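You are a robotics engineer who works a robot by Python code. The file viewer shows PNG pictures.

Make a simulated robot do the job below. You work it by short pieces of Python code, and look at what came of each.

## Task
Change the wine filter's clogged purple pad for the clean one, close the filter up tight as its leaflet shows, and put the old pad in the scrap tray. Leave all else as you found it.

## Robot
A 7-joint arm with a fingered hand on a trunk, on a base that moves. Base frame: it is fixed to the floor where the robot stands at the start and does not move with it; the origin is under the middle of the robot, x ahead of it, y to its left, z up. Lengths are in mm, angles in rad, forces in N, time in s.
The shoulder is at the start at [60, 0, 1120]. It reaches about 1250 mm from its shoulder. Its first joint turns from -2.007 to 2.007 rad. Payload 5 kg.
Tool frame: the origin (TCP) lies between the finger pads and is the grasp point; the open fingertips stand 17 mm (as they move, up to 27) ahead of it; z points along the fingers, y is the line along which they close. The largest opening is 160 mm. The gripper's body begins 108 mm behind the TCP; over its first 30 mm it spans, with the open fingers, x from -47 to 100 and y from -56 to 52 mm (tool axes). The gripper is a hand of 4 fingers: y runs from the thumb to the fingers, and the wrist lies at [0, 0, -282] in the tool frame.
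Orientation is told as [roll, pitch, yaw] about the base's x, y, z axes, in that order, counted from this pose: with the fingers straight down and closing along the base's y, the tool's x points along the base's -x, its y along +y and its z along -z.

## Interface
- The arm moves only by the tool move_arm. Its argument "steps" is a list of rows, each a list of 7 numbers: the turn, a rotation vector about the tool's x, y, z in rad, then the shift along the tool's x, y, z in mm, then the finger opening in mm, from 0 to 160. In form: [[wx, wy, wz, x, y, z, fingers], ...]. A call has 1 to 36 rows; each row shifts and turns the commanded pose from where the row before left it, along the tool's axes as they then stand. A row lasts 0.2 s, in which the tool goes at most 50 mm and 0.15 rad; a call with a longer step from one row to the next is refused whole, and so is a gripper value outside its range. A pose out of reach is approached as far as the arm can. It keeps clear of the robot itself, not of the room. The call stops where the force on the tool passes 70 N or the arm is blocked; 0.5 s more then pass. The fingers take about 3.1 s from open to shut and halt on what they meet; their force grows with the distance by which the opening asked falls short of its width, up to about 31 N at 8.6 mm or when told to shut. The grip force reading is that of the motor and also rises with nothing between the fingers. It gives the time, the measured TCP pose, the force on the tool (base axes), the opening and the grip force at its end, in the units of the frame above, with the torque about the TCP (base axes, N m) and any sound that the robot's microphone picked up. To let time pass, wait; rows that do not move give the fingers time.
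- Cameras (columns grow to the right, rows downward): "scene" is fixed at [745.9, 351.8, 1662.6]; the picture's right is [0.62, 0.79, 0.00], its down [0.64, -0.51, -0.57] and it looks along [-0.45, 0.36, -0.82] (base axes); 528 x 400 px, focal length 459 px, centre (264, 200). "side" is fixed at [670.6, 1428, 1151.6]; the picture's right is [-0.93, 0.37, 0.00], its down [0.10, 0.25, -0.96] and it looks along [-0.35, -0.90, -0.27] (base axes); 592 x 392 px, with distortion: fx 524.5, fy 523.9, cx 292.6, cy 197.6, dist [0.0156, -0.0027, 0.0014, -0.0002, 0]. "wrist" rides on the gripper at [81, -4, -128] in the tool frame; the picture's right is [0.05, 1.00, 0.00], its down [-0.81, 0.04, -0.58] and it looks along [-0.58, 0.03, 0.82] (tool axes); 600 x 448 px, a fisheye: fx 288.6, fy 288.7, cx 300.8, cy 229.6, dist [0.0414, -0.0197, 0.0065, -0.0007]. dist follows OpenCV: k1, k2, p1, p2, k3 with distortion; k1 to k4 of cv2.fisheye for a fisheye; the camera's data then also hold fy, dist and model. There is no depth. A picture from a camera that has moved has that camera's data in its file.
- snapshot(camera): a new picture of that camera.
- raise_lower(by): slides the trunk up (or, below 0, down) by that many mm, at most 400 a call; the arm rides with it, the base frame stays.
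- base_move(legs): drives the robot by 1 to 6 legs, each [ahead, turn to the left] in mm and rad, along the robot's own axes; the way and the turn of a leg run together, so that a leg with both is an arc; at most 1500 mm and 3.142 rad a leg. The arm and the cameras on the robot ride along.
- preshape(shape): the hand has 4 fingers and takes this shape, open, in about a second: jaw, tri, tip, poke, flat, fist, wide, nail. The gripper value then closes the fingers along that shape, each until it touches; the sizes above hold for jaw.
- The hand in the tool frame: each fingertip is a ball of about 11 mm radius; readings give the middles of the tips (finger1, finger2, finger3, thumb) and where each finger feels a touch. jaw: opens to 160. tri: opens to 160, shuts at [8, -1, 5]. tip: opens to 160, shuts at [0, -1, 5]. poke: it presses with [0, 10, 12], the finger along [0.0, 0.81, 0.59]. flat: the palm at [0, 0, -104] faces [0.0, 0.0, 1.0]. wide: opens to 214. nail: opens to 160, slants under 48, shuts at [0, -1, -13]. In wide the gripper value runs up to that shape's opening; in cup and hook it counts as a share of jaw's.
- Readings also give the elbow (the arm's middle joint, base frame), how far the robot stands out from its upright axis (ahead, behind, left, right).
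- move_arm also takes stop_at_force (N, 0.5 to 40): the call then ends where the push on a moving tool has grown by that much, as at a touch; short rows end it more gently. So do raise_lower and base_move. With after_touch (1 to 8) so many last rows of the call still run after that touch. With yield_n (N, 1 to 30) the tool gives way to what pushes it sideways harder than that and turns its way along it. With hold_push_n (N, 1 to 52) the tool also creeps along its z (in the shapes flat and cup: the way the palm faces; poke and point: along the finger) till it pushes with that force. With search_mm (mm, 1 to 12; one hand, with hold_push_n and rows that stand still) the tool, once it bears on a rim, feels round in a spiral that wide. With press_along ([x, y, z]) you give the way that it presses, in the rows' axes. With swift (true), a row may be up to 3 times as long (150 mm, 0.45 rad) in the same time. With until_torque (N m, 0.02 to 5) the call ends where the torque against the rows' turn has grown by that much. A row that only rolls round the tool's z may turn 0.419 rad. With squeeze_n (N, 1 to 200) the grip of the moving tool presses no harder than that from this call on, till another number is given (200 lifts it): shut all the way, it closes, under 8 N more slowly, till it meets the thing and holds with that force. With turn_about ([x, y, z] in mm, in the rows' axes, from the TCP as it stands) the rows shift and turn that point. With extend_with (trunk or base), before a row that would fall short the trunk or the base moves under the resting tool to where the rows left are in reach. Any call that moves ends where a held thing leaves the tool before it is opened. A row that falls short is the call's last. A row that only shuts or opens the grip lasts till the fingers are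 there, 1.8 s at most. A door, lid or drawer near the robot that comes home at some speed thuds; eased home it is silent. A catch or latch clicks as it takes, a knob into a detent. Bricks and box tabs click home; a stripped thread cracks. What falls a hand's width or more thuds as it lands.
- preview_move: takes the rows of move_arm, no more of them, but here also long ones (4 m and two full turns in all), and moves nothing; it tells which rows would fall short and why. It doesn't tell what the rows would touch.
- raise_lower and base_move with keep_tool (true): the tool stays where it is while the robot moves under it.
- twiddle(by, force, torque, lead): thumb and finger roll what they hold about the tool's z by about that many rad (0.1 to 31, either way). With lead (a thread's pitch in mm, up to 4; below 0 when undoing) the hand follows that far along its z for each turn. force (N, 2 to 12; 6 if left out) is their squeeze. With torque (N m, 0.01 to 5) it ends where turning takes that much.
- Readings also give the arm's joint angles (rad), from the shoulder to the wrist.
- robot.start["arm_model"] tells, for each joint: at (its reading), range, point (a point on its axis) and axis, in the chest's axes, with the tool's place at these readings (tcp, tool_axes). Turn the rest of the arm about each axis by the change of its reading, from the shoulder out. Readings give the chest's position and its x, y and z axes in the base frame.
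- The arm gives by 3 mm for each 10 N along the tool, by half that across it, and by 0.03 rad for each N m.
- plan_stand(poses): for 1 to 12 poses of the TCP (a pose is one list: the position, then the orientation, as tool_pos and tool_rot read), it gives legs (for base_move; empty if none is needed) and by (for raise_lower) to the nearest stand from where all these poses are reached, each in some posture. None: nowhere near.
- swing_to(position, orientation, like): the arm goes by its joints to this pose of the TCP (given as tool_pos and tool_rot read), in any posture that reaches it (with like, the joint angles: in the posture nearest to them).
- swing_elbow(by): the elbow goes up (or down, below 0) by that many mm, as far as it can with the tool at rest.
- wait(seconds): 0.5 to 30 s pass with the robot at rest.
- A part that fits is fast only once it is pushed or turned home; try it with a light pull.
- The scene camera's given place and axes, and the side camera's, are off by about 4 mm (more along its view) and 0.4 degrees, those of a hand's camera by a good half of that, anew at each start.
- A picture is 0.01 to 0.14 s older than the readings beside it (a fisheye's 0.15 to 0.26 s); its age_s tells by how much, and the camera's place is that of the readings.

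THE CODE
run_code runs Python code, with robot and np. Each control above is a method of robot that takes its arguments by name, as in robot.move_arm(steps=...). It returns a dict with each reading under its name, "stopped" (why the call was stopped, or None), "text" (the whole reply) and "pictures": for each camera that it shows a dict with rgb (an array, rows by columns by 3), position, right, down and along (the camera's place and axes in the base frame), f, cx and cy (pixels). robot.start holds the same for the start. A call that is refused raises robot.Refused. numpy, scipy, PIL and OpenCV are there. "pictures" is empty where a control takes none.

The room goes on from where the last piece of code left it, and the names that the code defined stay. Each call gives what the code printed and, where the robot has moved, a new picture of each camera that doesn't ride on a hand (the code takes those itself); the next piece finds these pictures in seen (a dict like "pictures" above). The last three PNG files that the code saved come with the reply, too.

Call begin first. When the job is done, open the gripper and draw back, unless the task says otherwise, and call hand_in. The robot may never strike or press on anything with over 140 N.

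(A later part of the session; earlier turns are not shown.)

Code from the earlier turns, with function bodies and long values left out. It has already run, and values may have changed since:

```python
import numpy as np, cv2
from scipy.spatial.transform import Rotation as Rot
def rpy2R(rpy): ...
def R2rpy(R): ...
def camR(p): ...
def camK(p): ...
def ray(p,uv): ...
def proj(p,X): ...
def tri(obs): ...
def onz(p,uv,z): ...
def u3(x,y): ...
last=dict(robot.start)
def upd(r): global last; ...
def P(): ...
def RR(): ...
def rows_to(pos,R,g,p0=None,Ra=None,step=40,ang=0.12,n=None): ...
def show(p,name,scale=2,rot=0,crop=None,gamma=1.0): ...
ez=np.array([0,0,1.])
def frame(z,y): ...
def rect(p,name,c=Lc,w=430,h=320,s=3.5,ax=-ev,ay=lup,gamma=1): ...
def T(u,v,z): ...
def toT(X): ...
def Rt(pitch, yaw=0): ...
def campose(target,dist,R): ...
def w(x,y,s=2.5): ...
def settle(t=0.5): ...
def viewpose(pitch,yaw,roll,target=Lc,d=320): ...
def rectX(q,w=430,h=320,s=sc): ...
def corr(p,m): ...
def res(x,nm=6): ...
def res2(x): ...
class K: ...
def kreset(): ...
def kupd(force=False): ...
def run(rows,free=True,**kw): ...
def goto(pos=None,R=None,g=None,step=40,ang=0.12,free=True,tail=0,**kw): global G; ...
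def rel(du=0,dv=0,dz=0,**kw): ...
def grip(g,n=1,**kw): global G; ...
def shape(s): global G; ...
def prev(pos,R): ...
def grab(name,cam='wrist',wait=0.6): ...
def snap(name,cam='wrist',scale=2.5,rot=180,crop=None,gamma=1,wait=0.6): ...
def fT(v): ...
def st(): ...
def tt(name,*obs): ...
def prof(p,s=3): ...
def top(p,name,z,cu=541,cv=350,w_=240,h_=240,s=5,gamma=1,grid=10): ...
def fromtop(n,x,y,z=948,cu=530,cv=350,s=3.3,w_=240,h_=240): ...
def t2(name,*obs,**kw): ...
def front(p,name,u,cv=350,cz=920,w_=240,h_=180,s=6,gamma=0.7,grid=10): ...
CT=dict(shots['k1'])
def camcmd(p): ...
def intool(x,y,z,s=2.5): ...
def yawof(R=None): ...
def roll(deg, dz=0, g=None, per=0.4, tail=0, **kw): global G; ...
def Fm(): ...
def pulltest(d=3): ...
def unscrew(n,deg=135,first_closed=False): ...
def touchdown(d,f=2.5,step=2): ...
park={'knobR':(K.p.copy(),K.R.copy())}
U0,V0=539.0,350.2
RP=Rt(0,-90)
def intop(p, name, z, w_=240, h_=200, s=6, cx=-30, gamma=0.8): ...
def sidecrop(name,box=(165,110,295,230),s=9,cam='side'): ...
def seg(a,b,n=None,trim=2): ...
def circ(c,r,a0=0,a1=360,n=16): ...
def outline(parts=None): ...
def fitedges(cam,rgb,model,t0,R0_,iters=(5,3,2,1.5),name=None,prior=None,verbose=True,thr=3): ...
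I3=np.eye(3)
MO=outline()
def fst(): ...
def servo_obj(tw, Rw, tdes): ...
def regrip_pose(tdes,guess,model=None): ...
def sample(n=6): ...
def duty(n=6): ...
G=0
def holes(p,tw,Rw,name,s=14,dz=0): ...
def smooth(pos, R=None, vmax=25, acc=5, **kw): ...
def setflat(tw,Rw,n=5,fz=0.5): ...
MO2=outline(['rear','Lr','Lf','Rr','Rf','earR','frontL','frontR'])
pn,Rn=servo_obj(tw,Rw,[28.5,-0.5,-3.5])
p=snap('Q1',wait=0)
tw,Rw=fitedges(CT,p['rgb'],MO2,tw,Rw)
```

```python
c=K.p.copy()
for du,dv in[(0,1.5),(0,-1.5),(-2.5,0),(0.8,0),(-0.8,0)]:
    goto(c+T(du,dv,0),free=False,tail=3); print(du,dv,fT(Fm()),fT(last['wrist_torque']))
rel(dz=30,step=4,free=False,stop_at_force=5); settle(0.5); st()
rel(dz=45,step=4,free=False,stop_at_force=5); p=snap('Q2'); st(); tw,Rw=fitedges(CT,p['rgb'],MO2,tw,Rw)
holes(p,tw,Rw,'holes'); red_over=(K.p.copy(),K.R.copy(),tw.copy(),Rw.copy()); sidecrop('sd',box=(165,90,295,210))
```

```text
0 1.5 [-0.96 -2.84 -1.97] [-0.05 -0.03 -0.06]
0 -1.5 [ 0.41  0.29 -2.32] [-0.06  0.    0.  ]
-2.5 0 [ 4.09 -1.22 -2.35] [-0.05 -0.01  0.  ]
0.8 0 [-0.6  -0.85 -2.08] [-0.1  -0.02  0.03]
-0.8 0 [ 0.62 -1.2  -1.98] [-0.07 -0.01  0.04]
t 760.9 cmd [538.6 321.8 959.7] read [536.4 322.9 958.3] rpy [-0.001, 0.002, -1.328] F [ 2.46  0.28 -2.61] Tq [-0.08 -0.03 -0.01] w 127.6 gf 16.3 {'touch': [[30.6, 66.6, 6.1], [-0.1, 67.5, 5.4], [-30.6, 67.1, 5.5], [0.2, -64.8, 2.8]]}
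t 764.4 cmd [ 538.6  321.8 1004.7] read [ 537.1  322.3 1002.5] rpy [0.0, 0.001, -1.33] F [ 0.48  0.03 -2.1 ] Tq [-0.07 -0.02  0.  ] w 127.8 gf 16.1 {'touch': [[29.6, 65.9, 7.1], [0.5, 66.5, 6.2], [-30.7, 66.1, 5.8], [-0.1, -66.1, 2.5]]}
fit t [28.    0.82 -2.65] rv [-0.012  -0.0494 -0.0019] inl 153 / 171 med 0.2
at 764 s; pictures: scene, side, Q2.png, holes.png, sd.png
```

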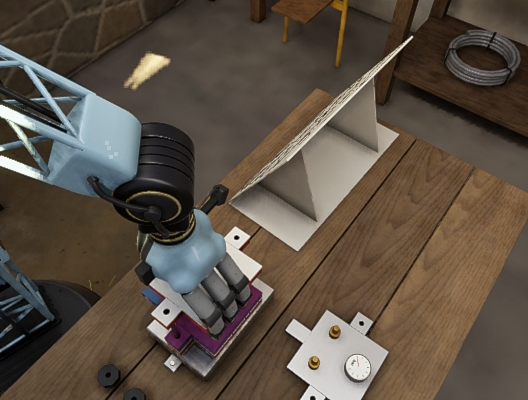

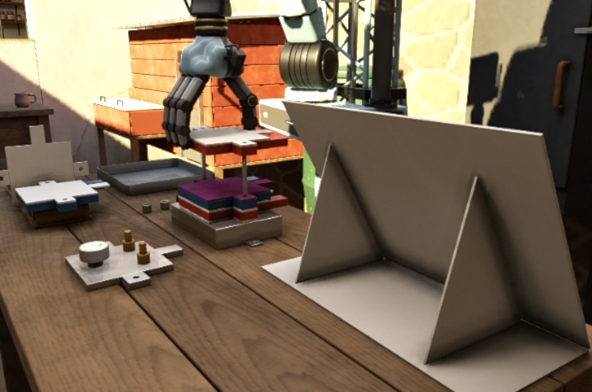

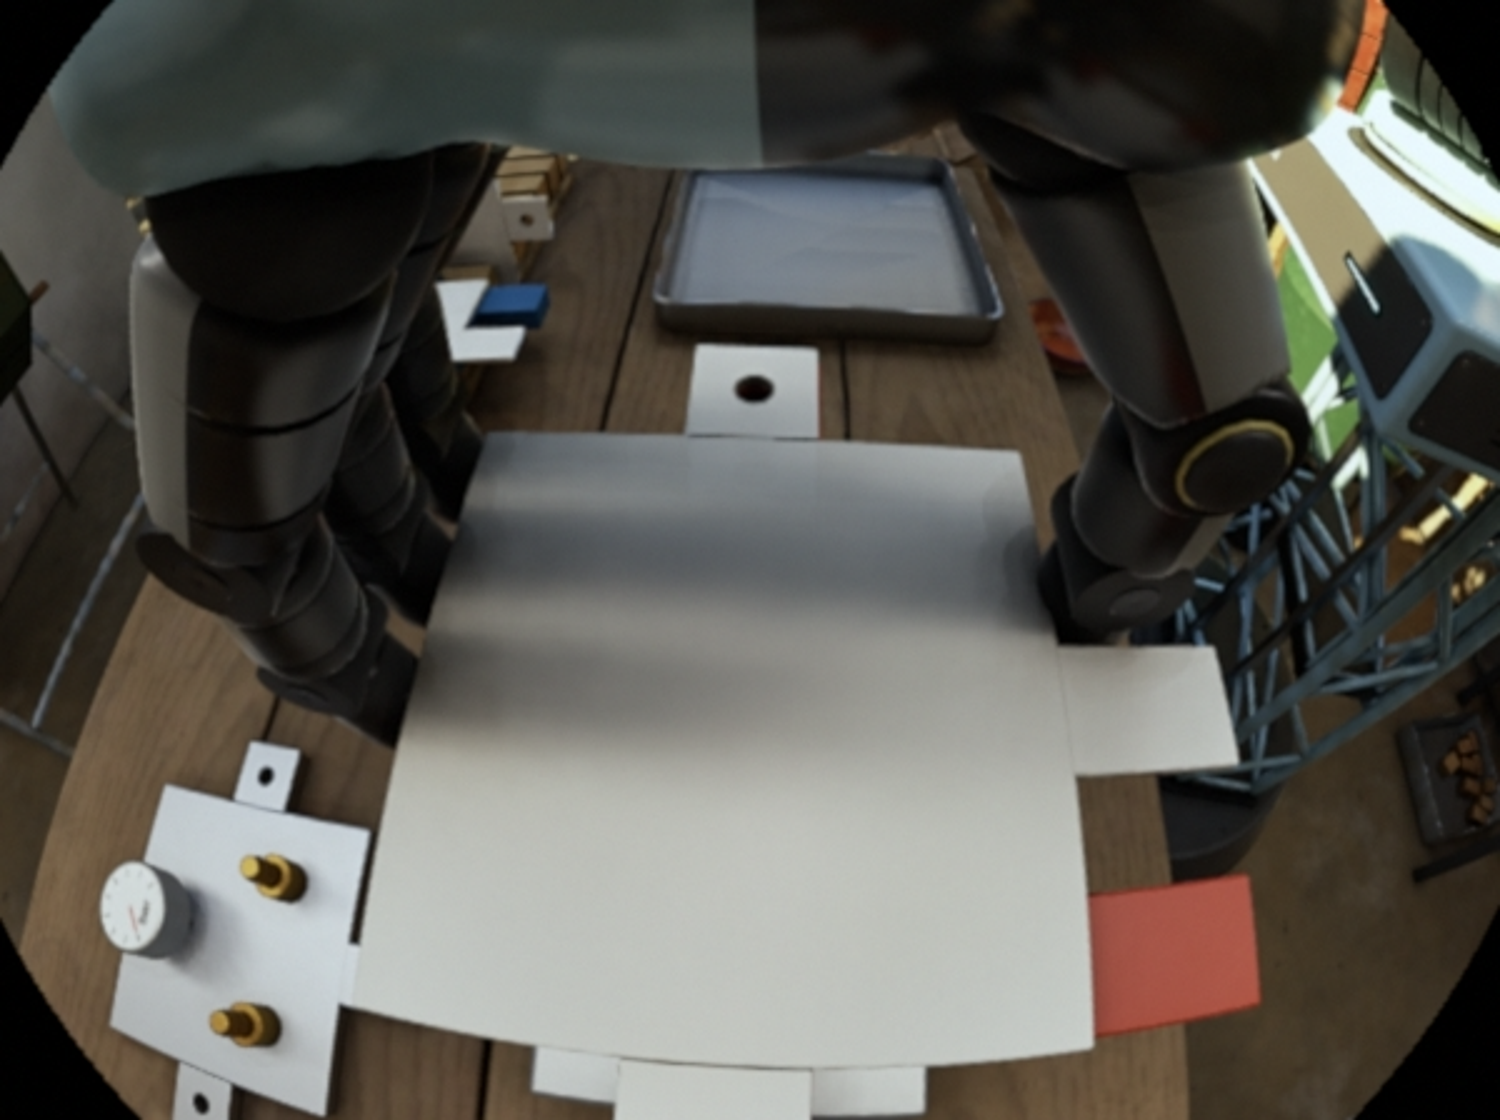

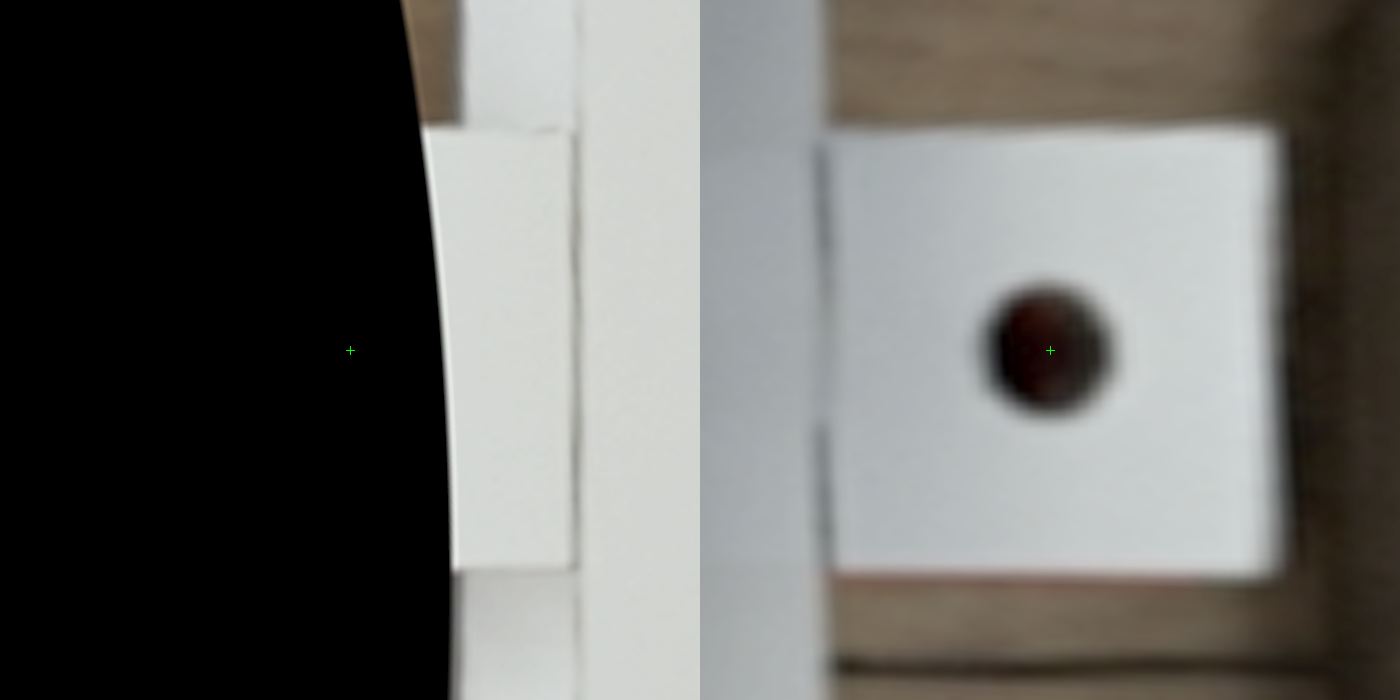

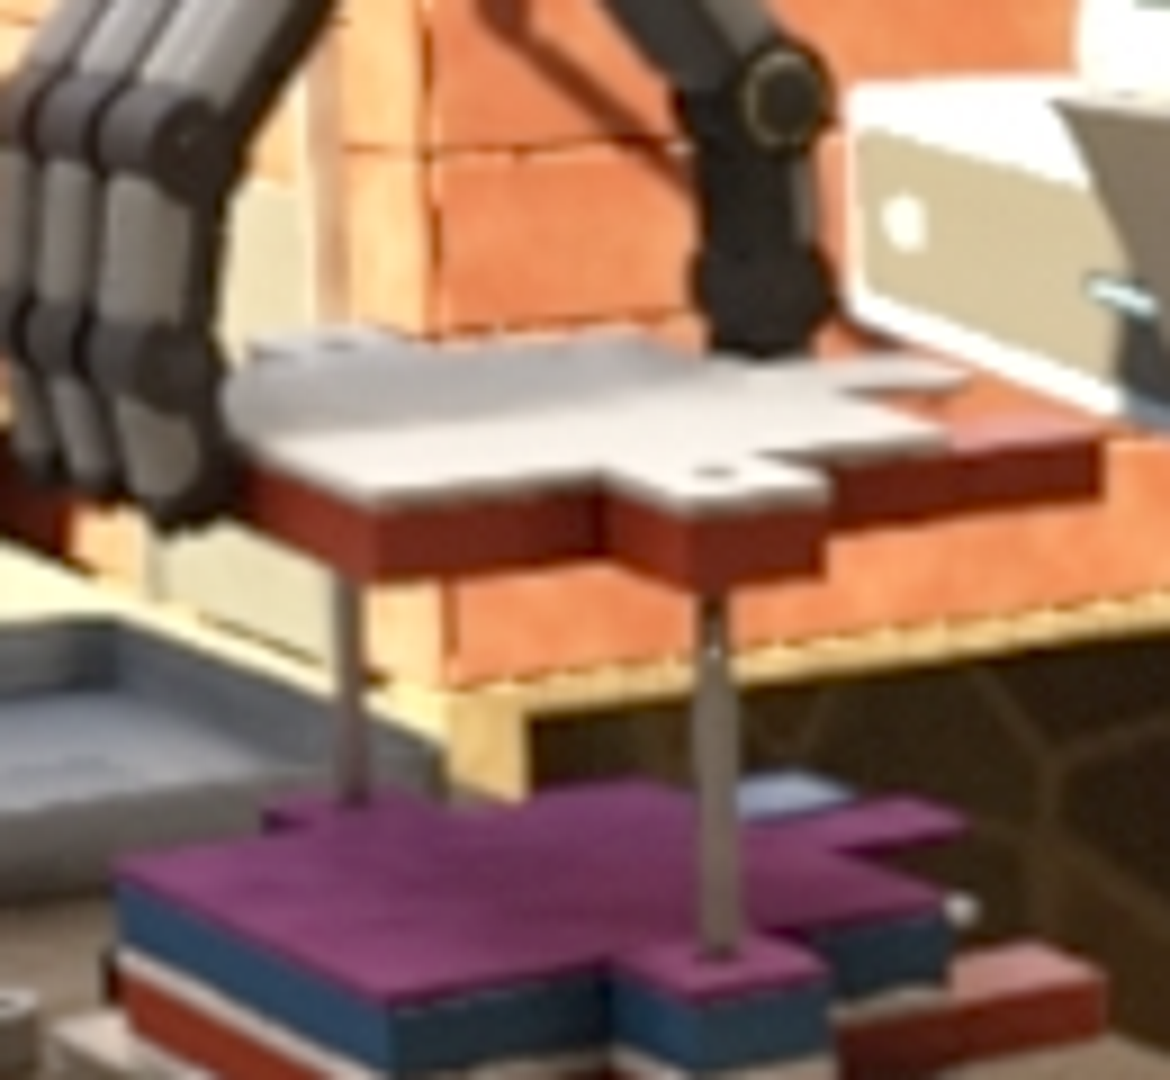

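```python
rel(dz=12,step=4,free=False,stop_at_force=5); smooth(K.p+ez*15)
p=grab('t'); tw,Rw=fitedges(CT,p['rgb'],MO2,tw,Rw)
def objpose(c,tw,Rw,Ro=None):
    Ro=RP if Ro is None else Ro
    Rn=Ro@Rw.T; return np.array(c)-Rn@tw,Rn
pn,Rn=objpose(T(560,300,1035),tw,Rw); smooth(pn,Rn)
pn,Rn=objpose(T(640,-160,1035),tw,Rw); smooth(pn,Rn,vmax=30)
pn,Rn=objpose(T(788,-162,1020),tw,Rw); smooth(pn,Rn)
p=snap('Q3'); st(); tw,Rw=fitedges(CT,p['rgb'],MO2,tw,Rw)
```

```text
fit t [27.98  0.73 -2.6 ] rv [-0.0093 -0.0493 -0.0019] inl 150 / 171 med 0.16
t 778.0 cmd [ 786.9 -190.4 1015.4] read [ 786.5 -190.9 1015.4] rpy [-0.006, 0.052, -1.328] F [-0.23  0.04 -2.06] Tq [-0.05 -0.01 -0.02] w 128.1 gf 15.9 {'touch': [[29.8, 66.6, 5.3], [0.2, 65.8, 7.0], [-30.0, 66.0, 5.9], [0.3, -66.2, 0.8]]}
fit t [28.04  0.76 -2.6 ] rv [-0.0041 -0.0522 -0.0012] inl 158 / 171 med 0.1
at 778 s; pictures: scene, side, Q3.png
```

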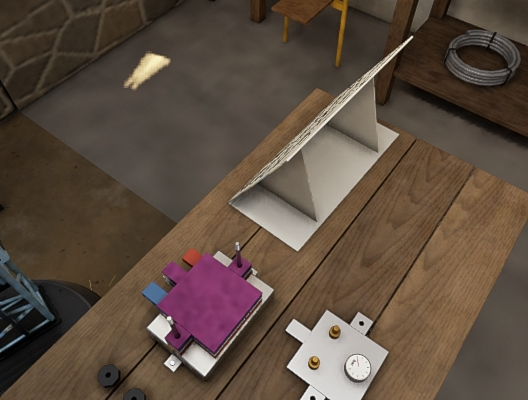

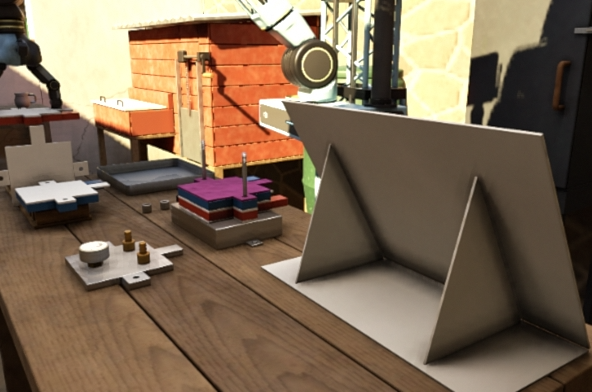

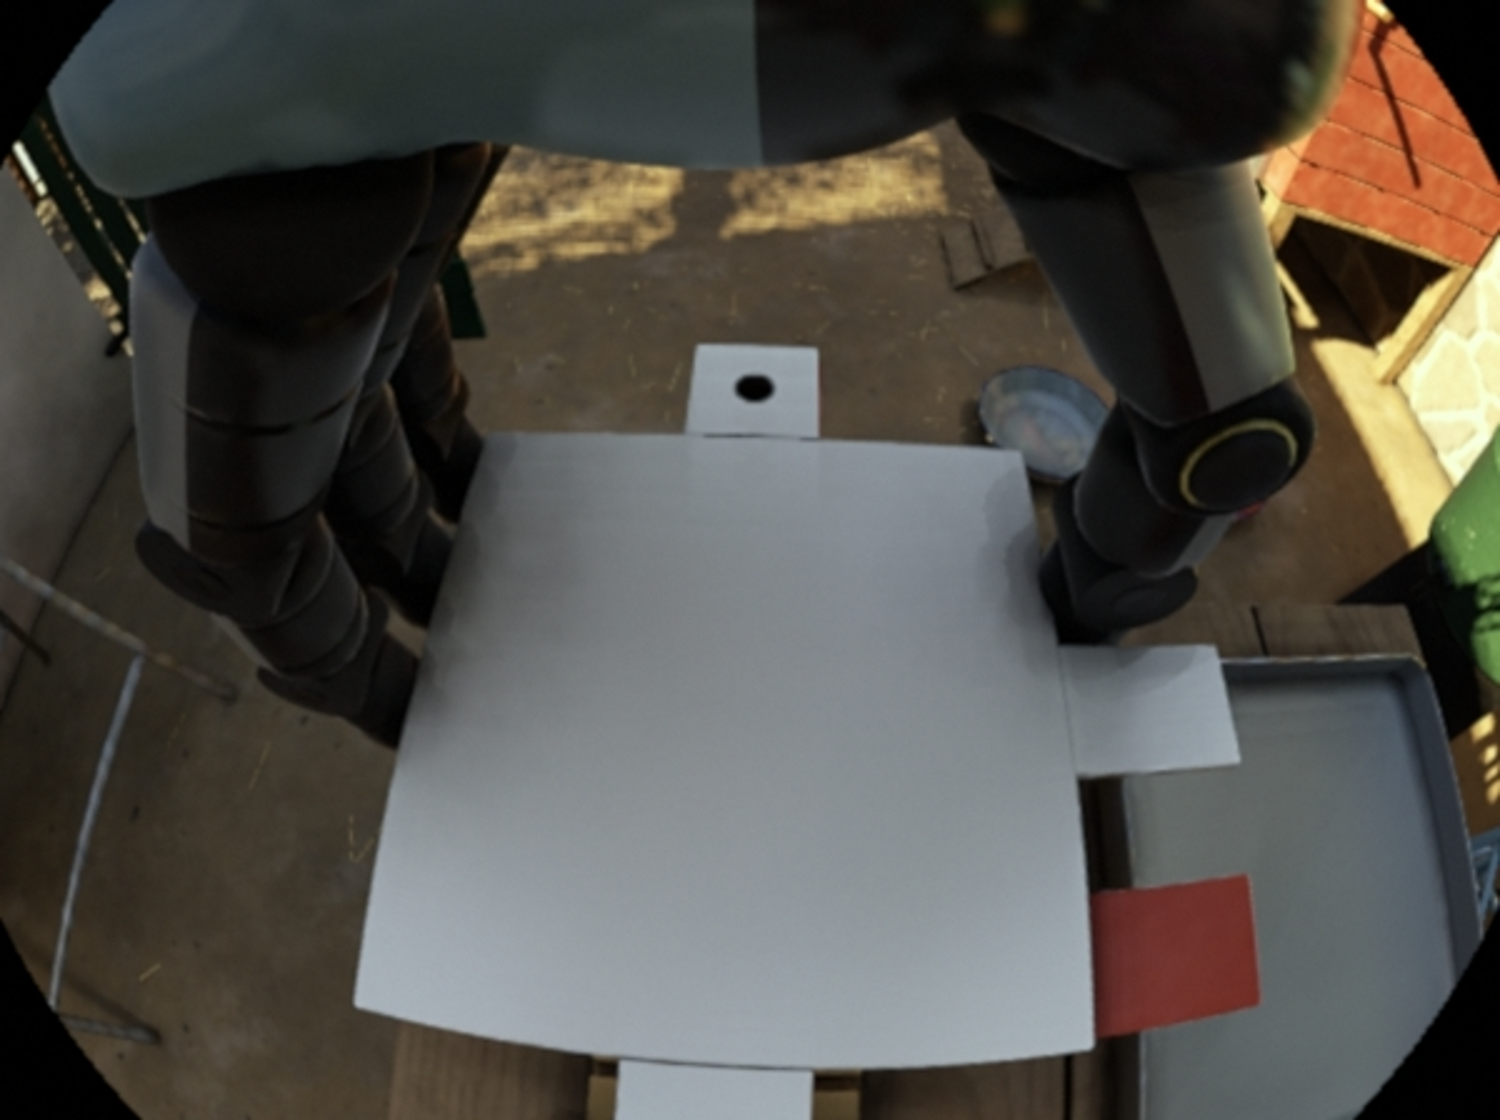

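```python
pn,Rn=objpose(T(788,-162,892),tw,Rw); smooth(pn,Rn,vmax=15,stop_at_force=6); st()
touchdown(22,f=2,step=1.5)
MO_=MO; MO=MO2
tw,Rw=setflat(tw,Rw); MO=MO_
grip(130); grip(136); grip(152); p=snap('Q4'); tw,Rw=fitedges(CT,p['rgb'],MO2,tw,Rw)
kreset(); park['red']=(K.p.copy(),K.R.copy(),tw.copy(),Rw.copy())
rel(dz=30,step=15); goto(T(788,-195,1050),RP); goto(T(640,-100,1060)); goto(T(U0,V0,1060)); goto(T(U0,V0,1000)); p=snap('U0'); st()
tw,Rw=fitedges(CT,p['rgb'],MO,[0,0,96],I3)
```

```text
t 783.6 cmd [ 786.7 -189.6  887.8] read [ 785.7 -189.1  887.4] rpy [-0.006, 0.052, -1.328] F [ 0.68  0.24 -1.6 ] Tq [-0.04 -0.    0.  ] w 127.7 gf 16.0 {'touch': [[29.0, 66.6, 5.7], [0.5, 65.5, 7.4], [-29.8, 66.5, 6.0], [-0.3, -66.3, 1.9]]}
STOP stopped in row 9: the force on the tool changed by as much as was asked; the commanded pose now lies on the row's line, as far along as the tool got
t 786.5 cmd [ 786.7 -189.9  876.7] read [ 786.7 -189.9  876.7] rpy [-0.006, 0.053, -1.327] F [-0.08  0.11 -2.26] Tq [-0.07 -0.02  0.01] w 127.6 gf 15.9 {'touch': [[29.8, 66.0, 6.3], [-0.1, 66.5, 7.2], [-30.3, 66.0, 6.0], [-0.5, -66.0, 3.3]]}
Fz -0.59 fit t [28.07  1.03 -2.75] rv [-0.0077 -0.0532 -0.001 ] inl 160 / 171 med 0.11
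Fz -0.08 fit t [28.05  1.03 -2.75] rv [-0.0076 -0.0532 -0.001 ] inl 157 / 171 med 0.1
Fz 2.22 fit t [28.06  1.01 -2.81] rv [-0.0072 -0.0532 -0.0012] inl 155 / 171 med 0.11
fit t [27.95  1.   -2.27] rv [ 0.0007 -0.0528 -0.0009] inl 164 / 171 med 0.11
t 799.8 cmd [ 538.7  350.7 1000.2] read [ 538.4  351.6 1000.6] rpy [-0.008, 0.002, -1.338] F [ 0.13 -0.13  0.25] Tq [-0.02 -0.01 -0.02] w 151.9 gf 0.0 {}
fit t [ 0.46  1.38 95.61] rv [-0.0078 -0.0248 -0.0052] inl 165 / 201 med 0.26
at 800 s; pictures: scene, side, Q4.png, U0.png
```

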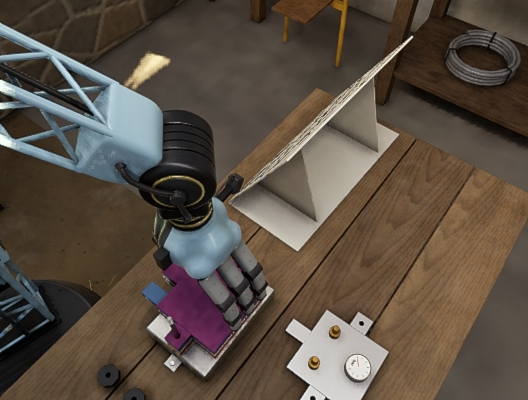

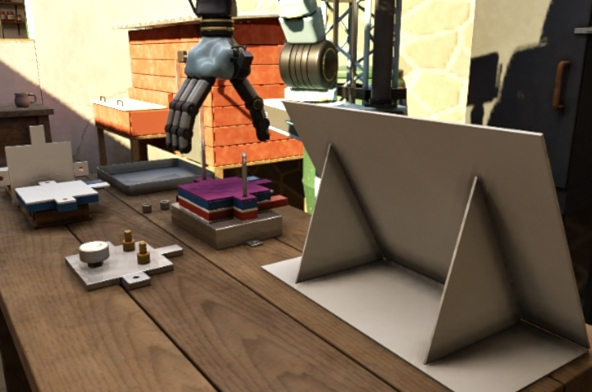

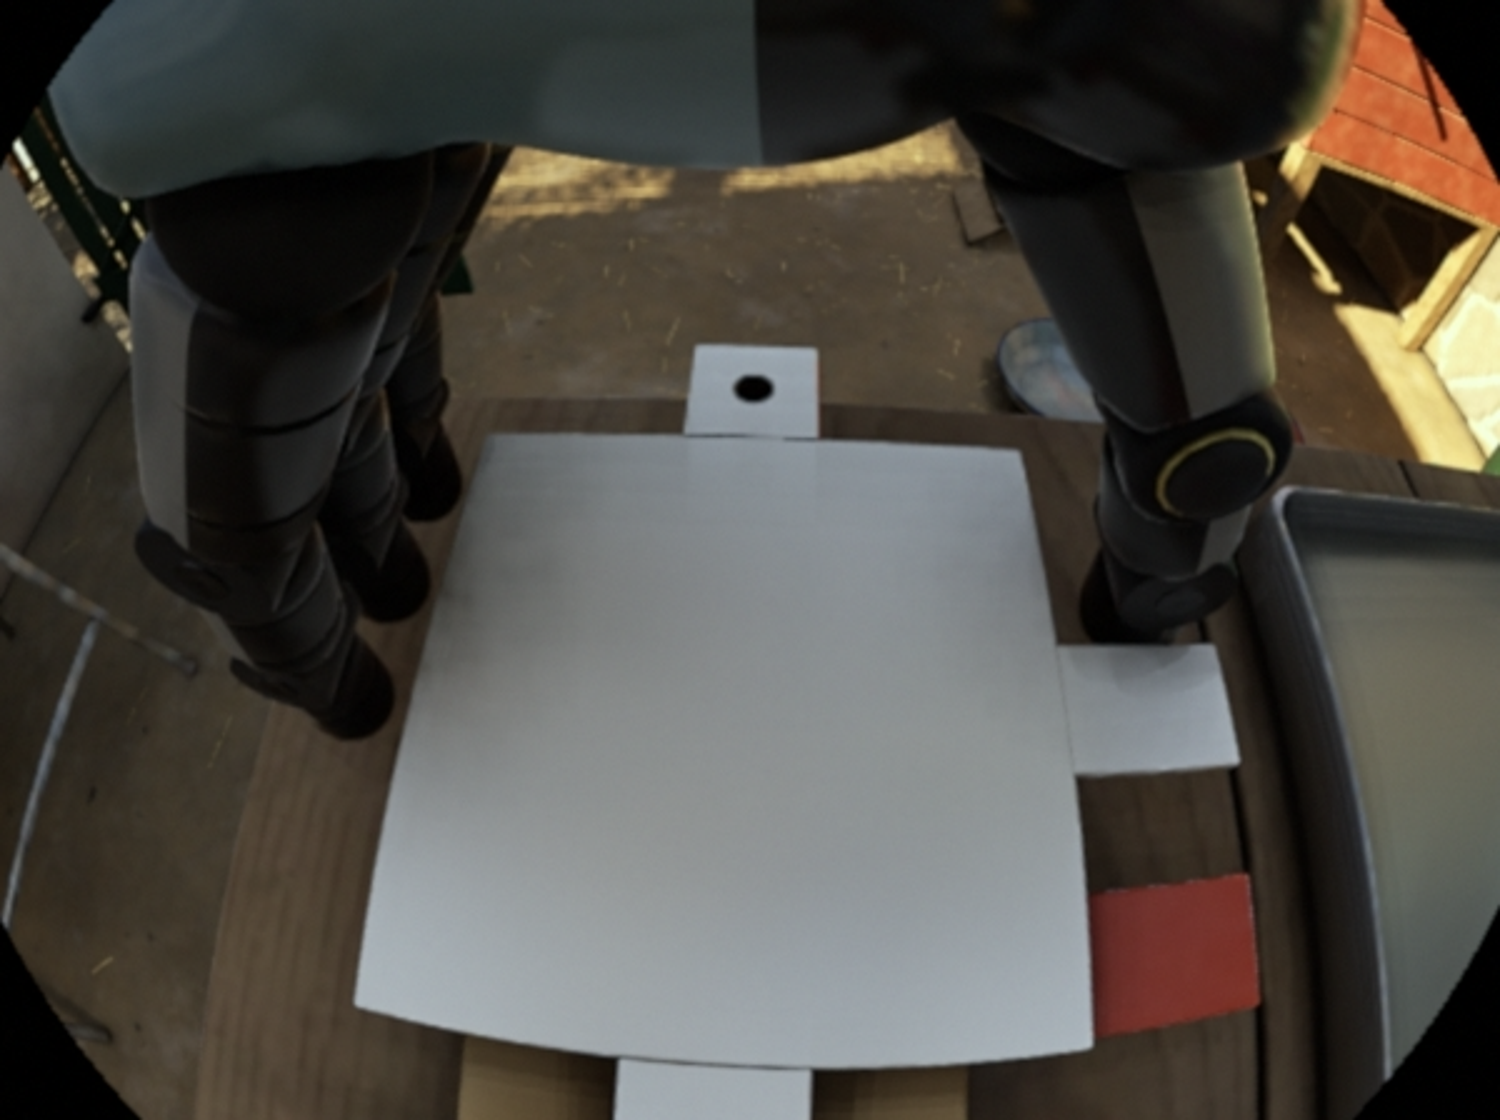

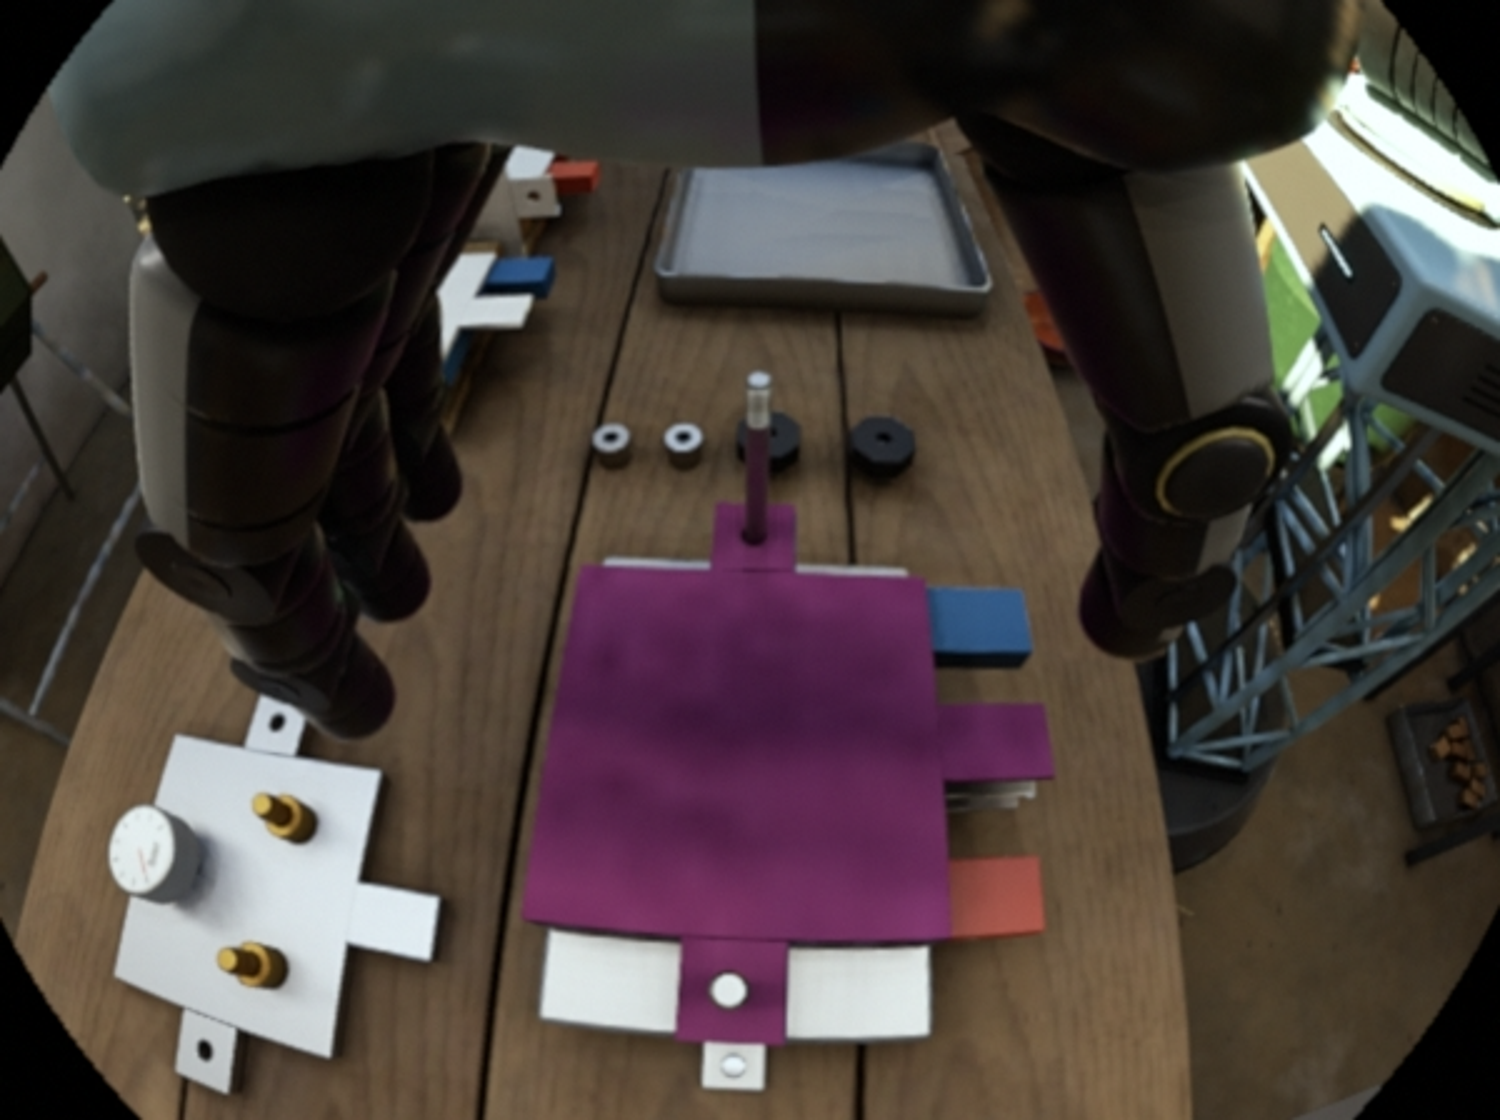

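```python
goto(T(470,V0,1060),RP); goto(T(456,V0,1060),Rt(0,0)); shape('nail'); grip(36)
goto(T(456,V0,935),Rt(0,0)); p=snap('U1'); st(); print(last['fingertips'],last['joint angles'])
def objR(): return K.R.T@RP
def guess_in_tool(c): return K.R.T@(np.array(c)-K.p)
MT=seg([14,-65,0],[14,-105,0])+seg([14,-105,0],[-14,-105,0])+seg([-14,-105,0],[-14,-65,0])
tw,Rw=fitedges(CT,p['rgb'],MO+MT,guess_in_tool(T(U0,V0,904.5)),objR(),name='fit')
print(toT(K.p+K.R@tw),Rot.from_matrix(RP.T@K.R@Rw).as_rotvec().round(4))
```

```text
t 810.2 cmd [455.6 349.8 934.8] read [454.7 348.8 934.4] rpy [-0.002, -0.005, 0.249] F [-0.17  0.01 -0.25] Tq [ 0.   -0.03  0.  ] w 37.2 gf 0.0 {}
[[29.1, 124.5, -15.1], [0.7, 28.8, -12.8], [-30.4, 125.3, -15.0], [0.3, -30.9, -14.5]] [-0.578, 0.442, 0.485, 2.119, -0.342, 0.653, -0.522]
fit t [-81.92   0.95  31.76] rv [0.0036 0.0059 1.5775] inl 133 / 236 med 0.26
[537.5 350.9 903.1] [0.0052 0.0003 0.0052]
at 810 s; pictures: scene, side, U1.png, fit.png
```

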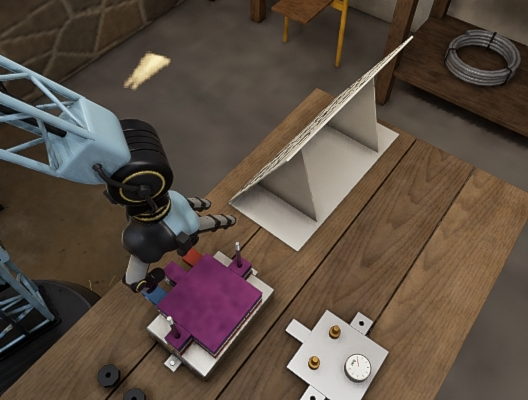

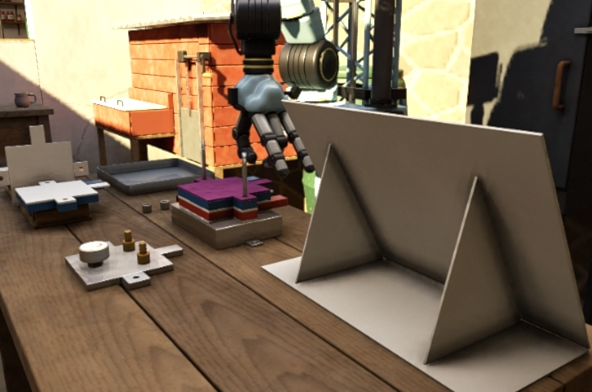

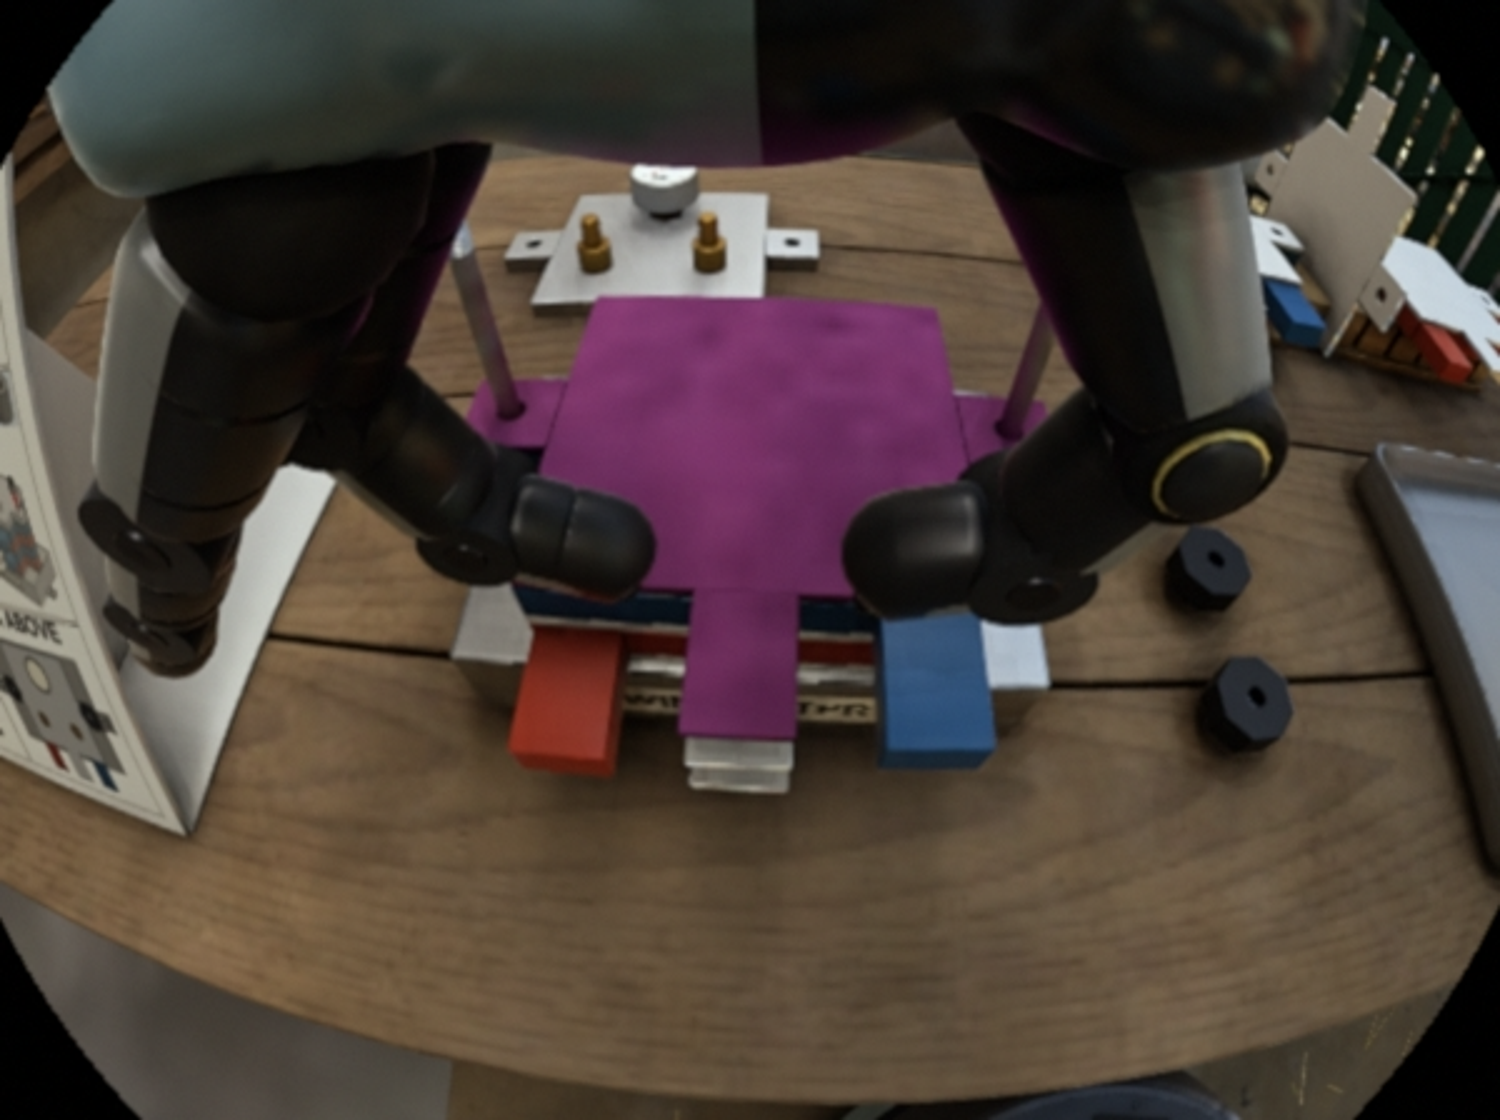

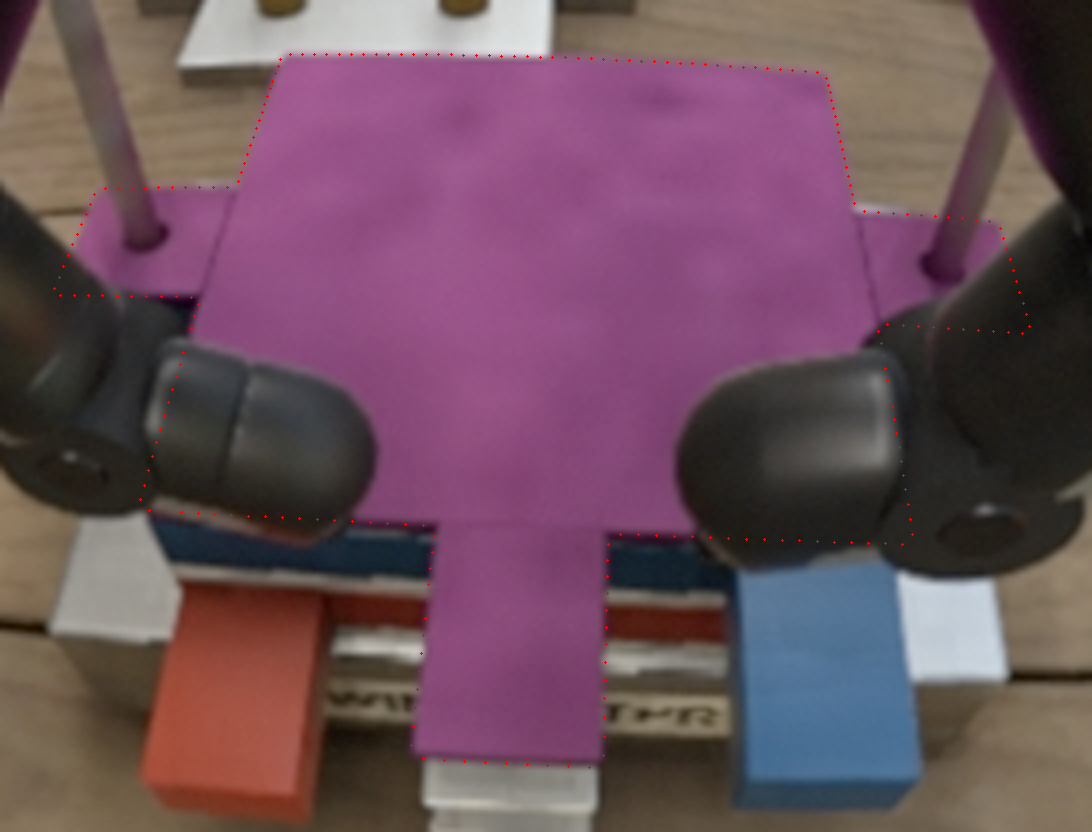

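```python
goto(K.p+K.R@np.array([0,1.0,25])); 
r=rel(dz=-14.5,step=2,stop_at_force=2); settle(0.5); st(); fst()
p=snap('U2'); tw,Rw=fitedges(CT,p['rgb'],MO+MT,[-82,0,-7],objR())
sidecrop('sd',box=(190,130,320,240))
```

```text
STOP stopped in row 8: the force on the tool changed by as much as was asked; the commanded pose now lies on the row's line, as far along as the tool got
t 813.8 cmd [456.3 352.3 896.9] read [456.3 352.3 896.9] rpy [-0.004, -0.005, 0.249] F [-0.08 -0.06  1.21] Tq [-0.06  0.01 -0.02] w 37.2 gf 0.0 {'touch': [None, None, None, [0.0, -37.8, -3.0]]}
cmd 36 w 37.2 gf 0.0 F [-0.08 -0.06  1.21] tips [[124.5, -15.1], [28.8, -12.8], [125.3, -15.0], [-30.9, -14.5]] touch [None, None, None, [-37.8, -3.0]]
fit t [-81.2   -1.91  -6.21] rv [0.0036 0.0062 1.5787] inl 135 / 236 med 0.27
at 814 s; pictures: scene, side, U2.png, sd.png
```

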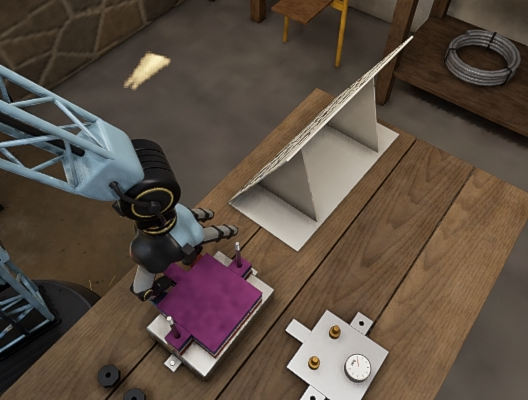

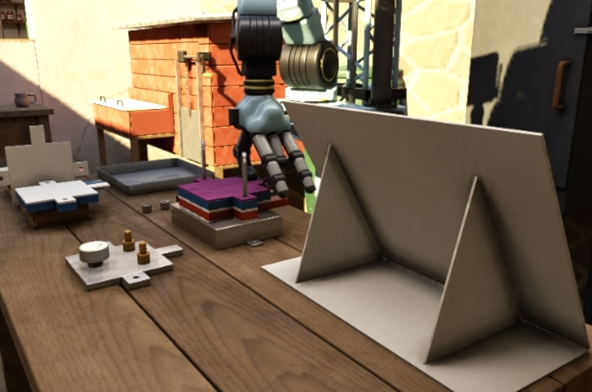

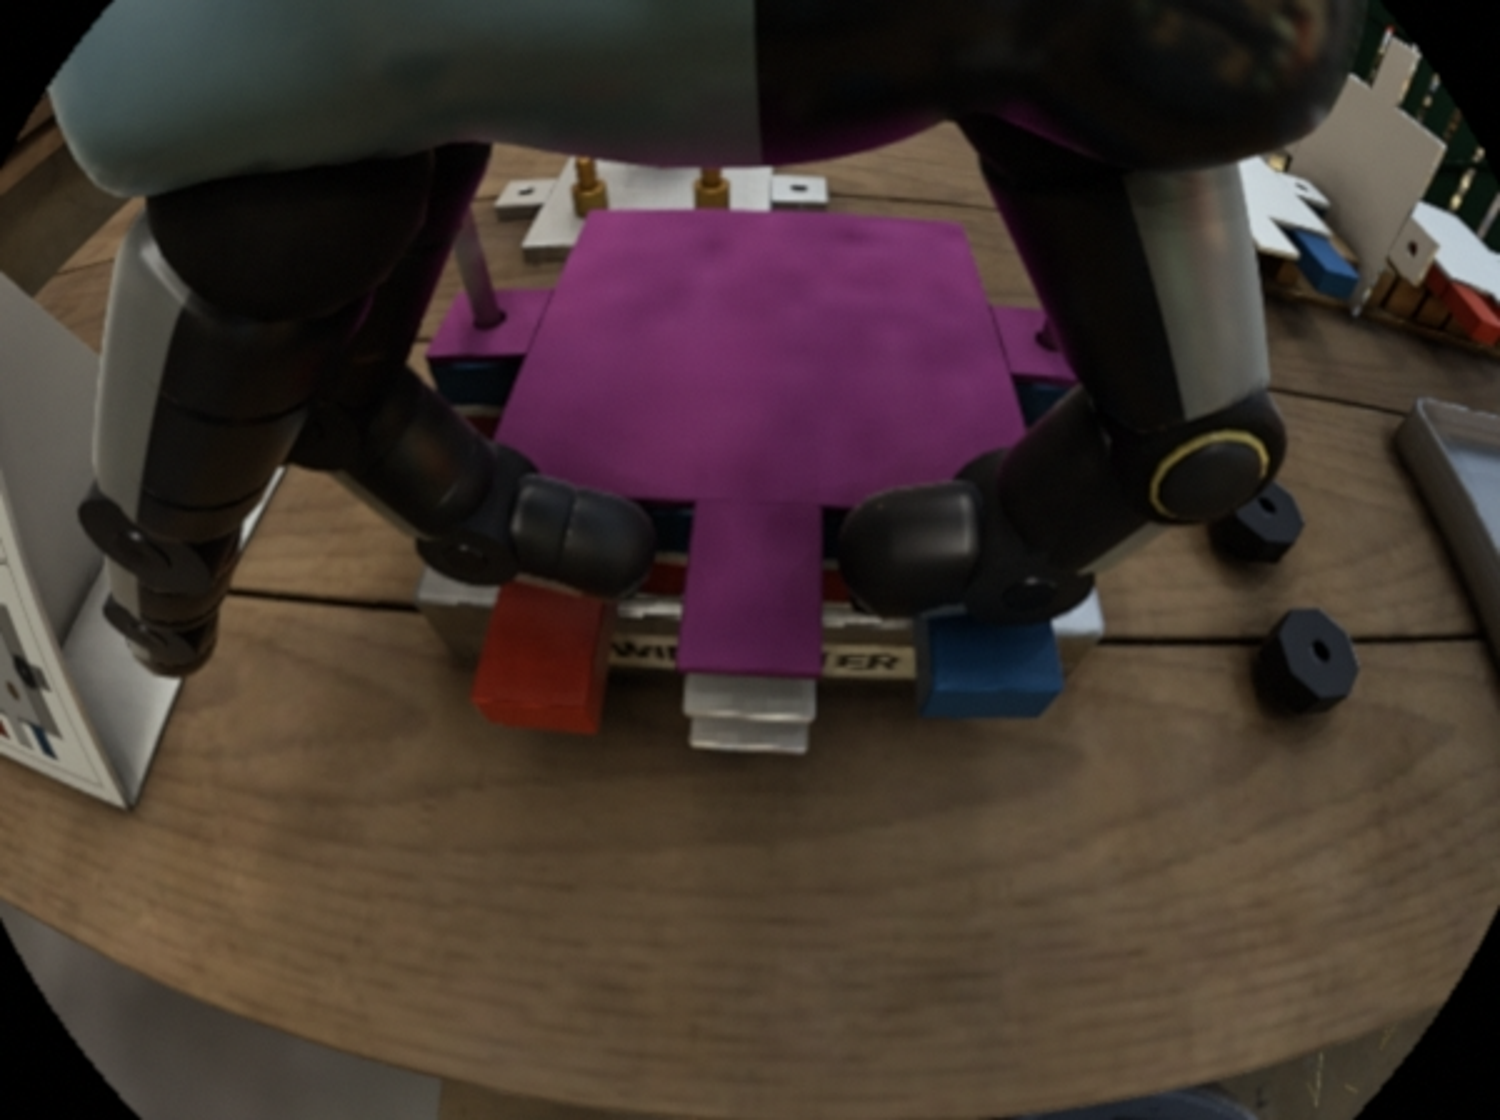

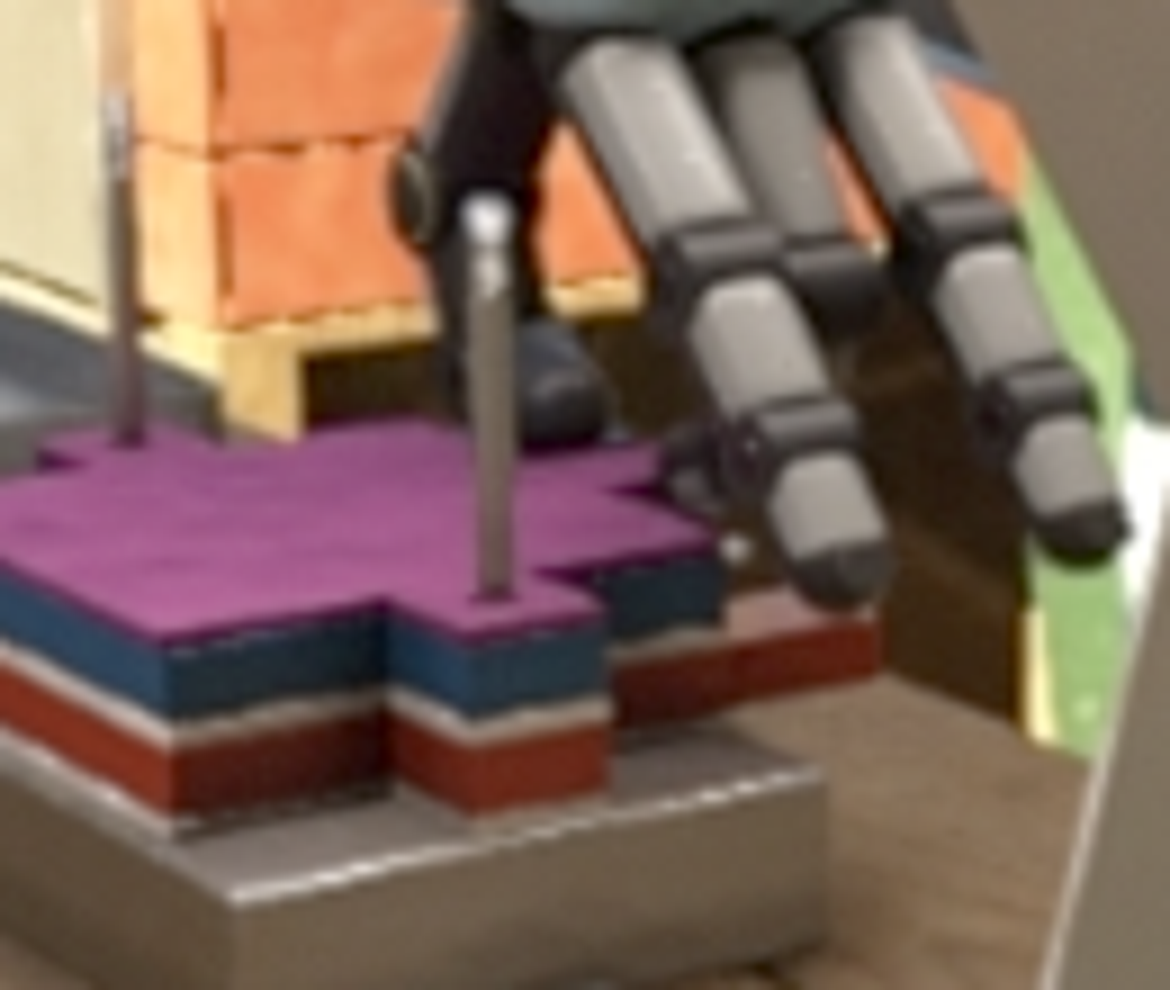

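```python
grip(32); rel(dv=-1.2,dz=-0.3,free=False); grip(0,squeeze_n=10); settle(0.5); fst()
p=grab('t',wait=0); tw,Rw=fitedges(CT,p['rgb'],MO+MT,tw,Rw)
rel(dz=10,step=2,free=False); p=snap('U3'); st(); fst(); tw,Rw=fitedges(CT,p['rgb'],MO+MT,tw,Rw,iters=(8,5,3,2,1.5))
print(toT(K.p+K.R@tw),Rot.from_matrix(RP.T@K.R@Rw).as_rotvec().round(4))
sidecrop('sd',box=(165,110,295,230))
```

```text
cmd 0 w 20.0 gf 10.5 F [-0.44  0.05  2.52] tips [[106.5, -0.7], [20.3, -11.3], [105.9, -1.0], [-23.4, -13.8]] touch [None, [13.0, -2.7], None, [-14.7, -3.0]]
fit t [-80.78  -1.25  -5.85] rv [-0.0105 -0.0072  1.5779] inl 103 / 236 med 0.2
t 819.5 cmd [456.3 351.1 906.6] read [455.8 351.2 907.5] rpy [-0.003, -0.004, 0.249] F [ 0.08 -0.31 -0.49] Tq [-0.03  0.06  0.03] w 19.3 gf 10.4 {'touch': [None, [0.8, 13.4, -2.2], None, [0.6, -15.1, -2.3]]}
cmd 0 w 19.3 gf 10.4 F [ 0.08 -0.31 -0.49] tips [[93.6, 4.1], [20.3, -11.3], [93.8, 4.6], [-22.7, -14.1]] touch [None, [13.4, -2.2], None, [-15.1, -2.3]]
fit t [-80.79  -1.    -3.9 ] rv [0.01   0.0072 1.5768] inl 106 / 236 med 0.26
[537.1 350.5 910.9] [ 0.0059 -0.0058  0.0006]
at 820 s; pictures: scene, side, U3.png, sd.png
```

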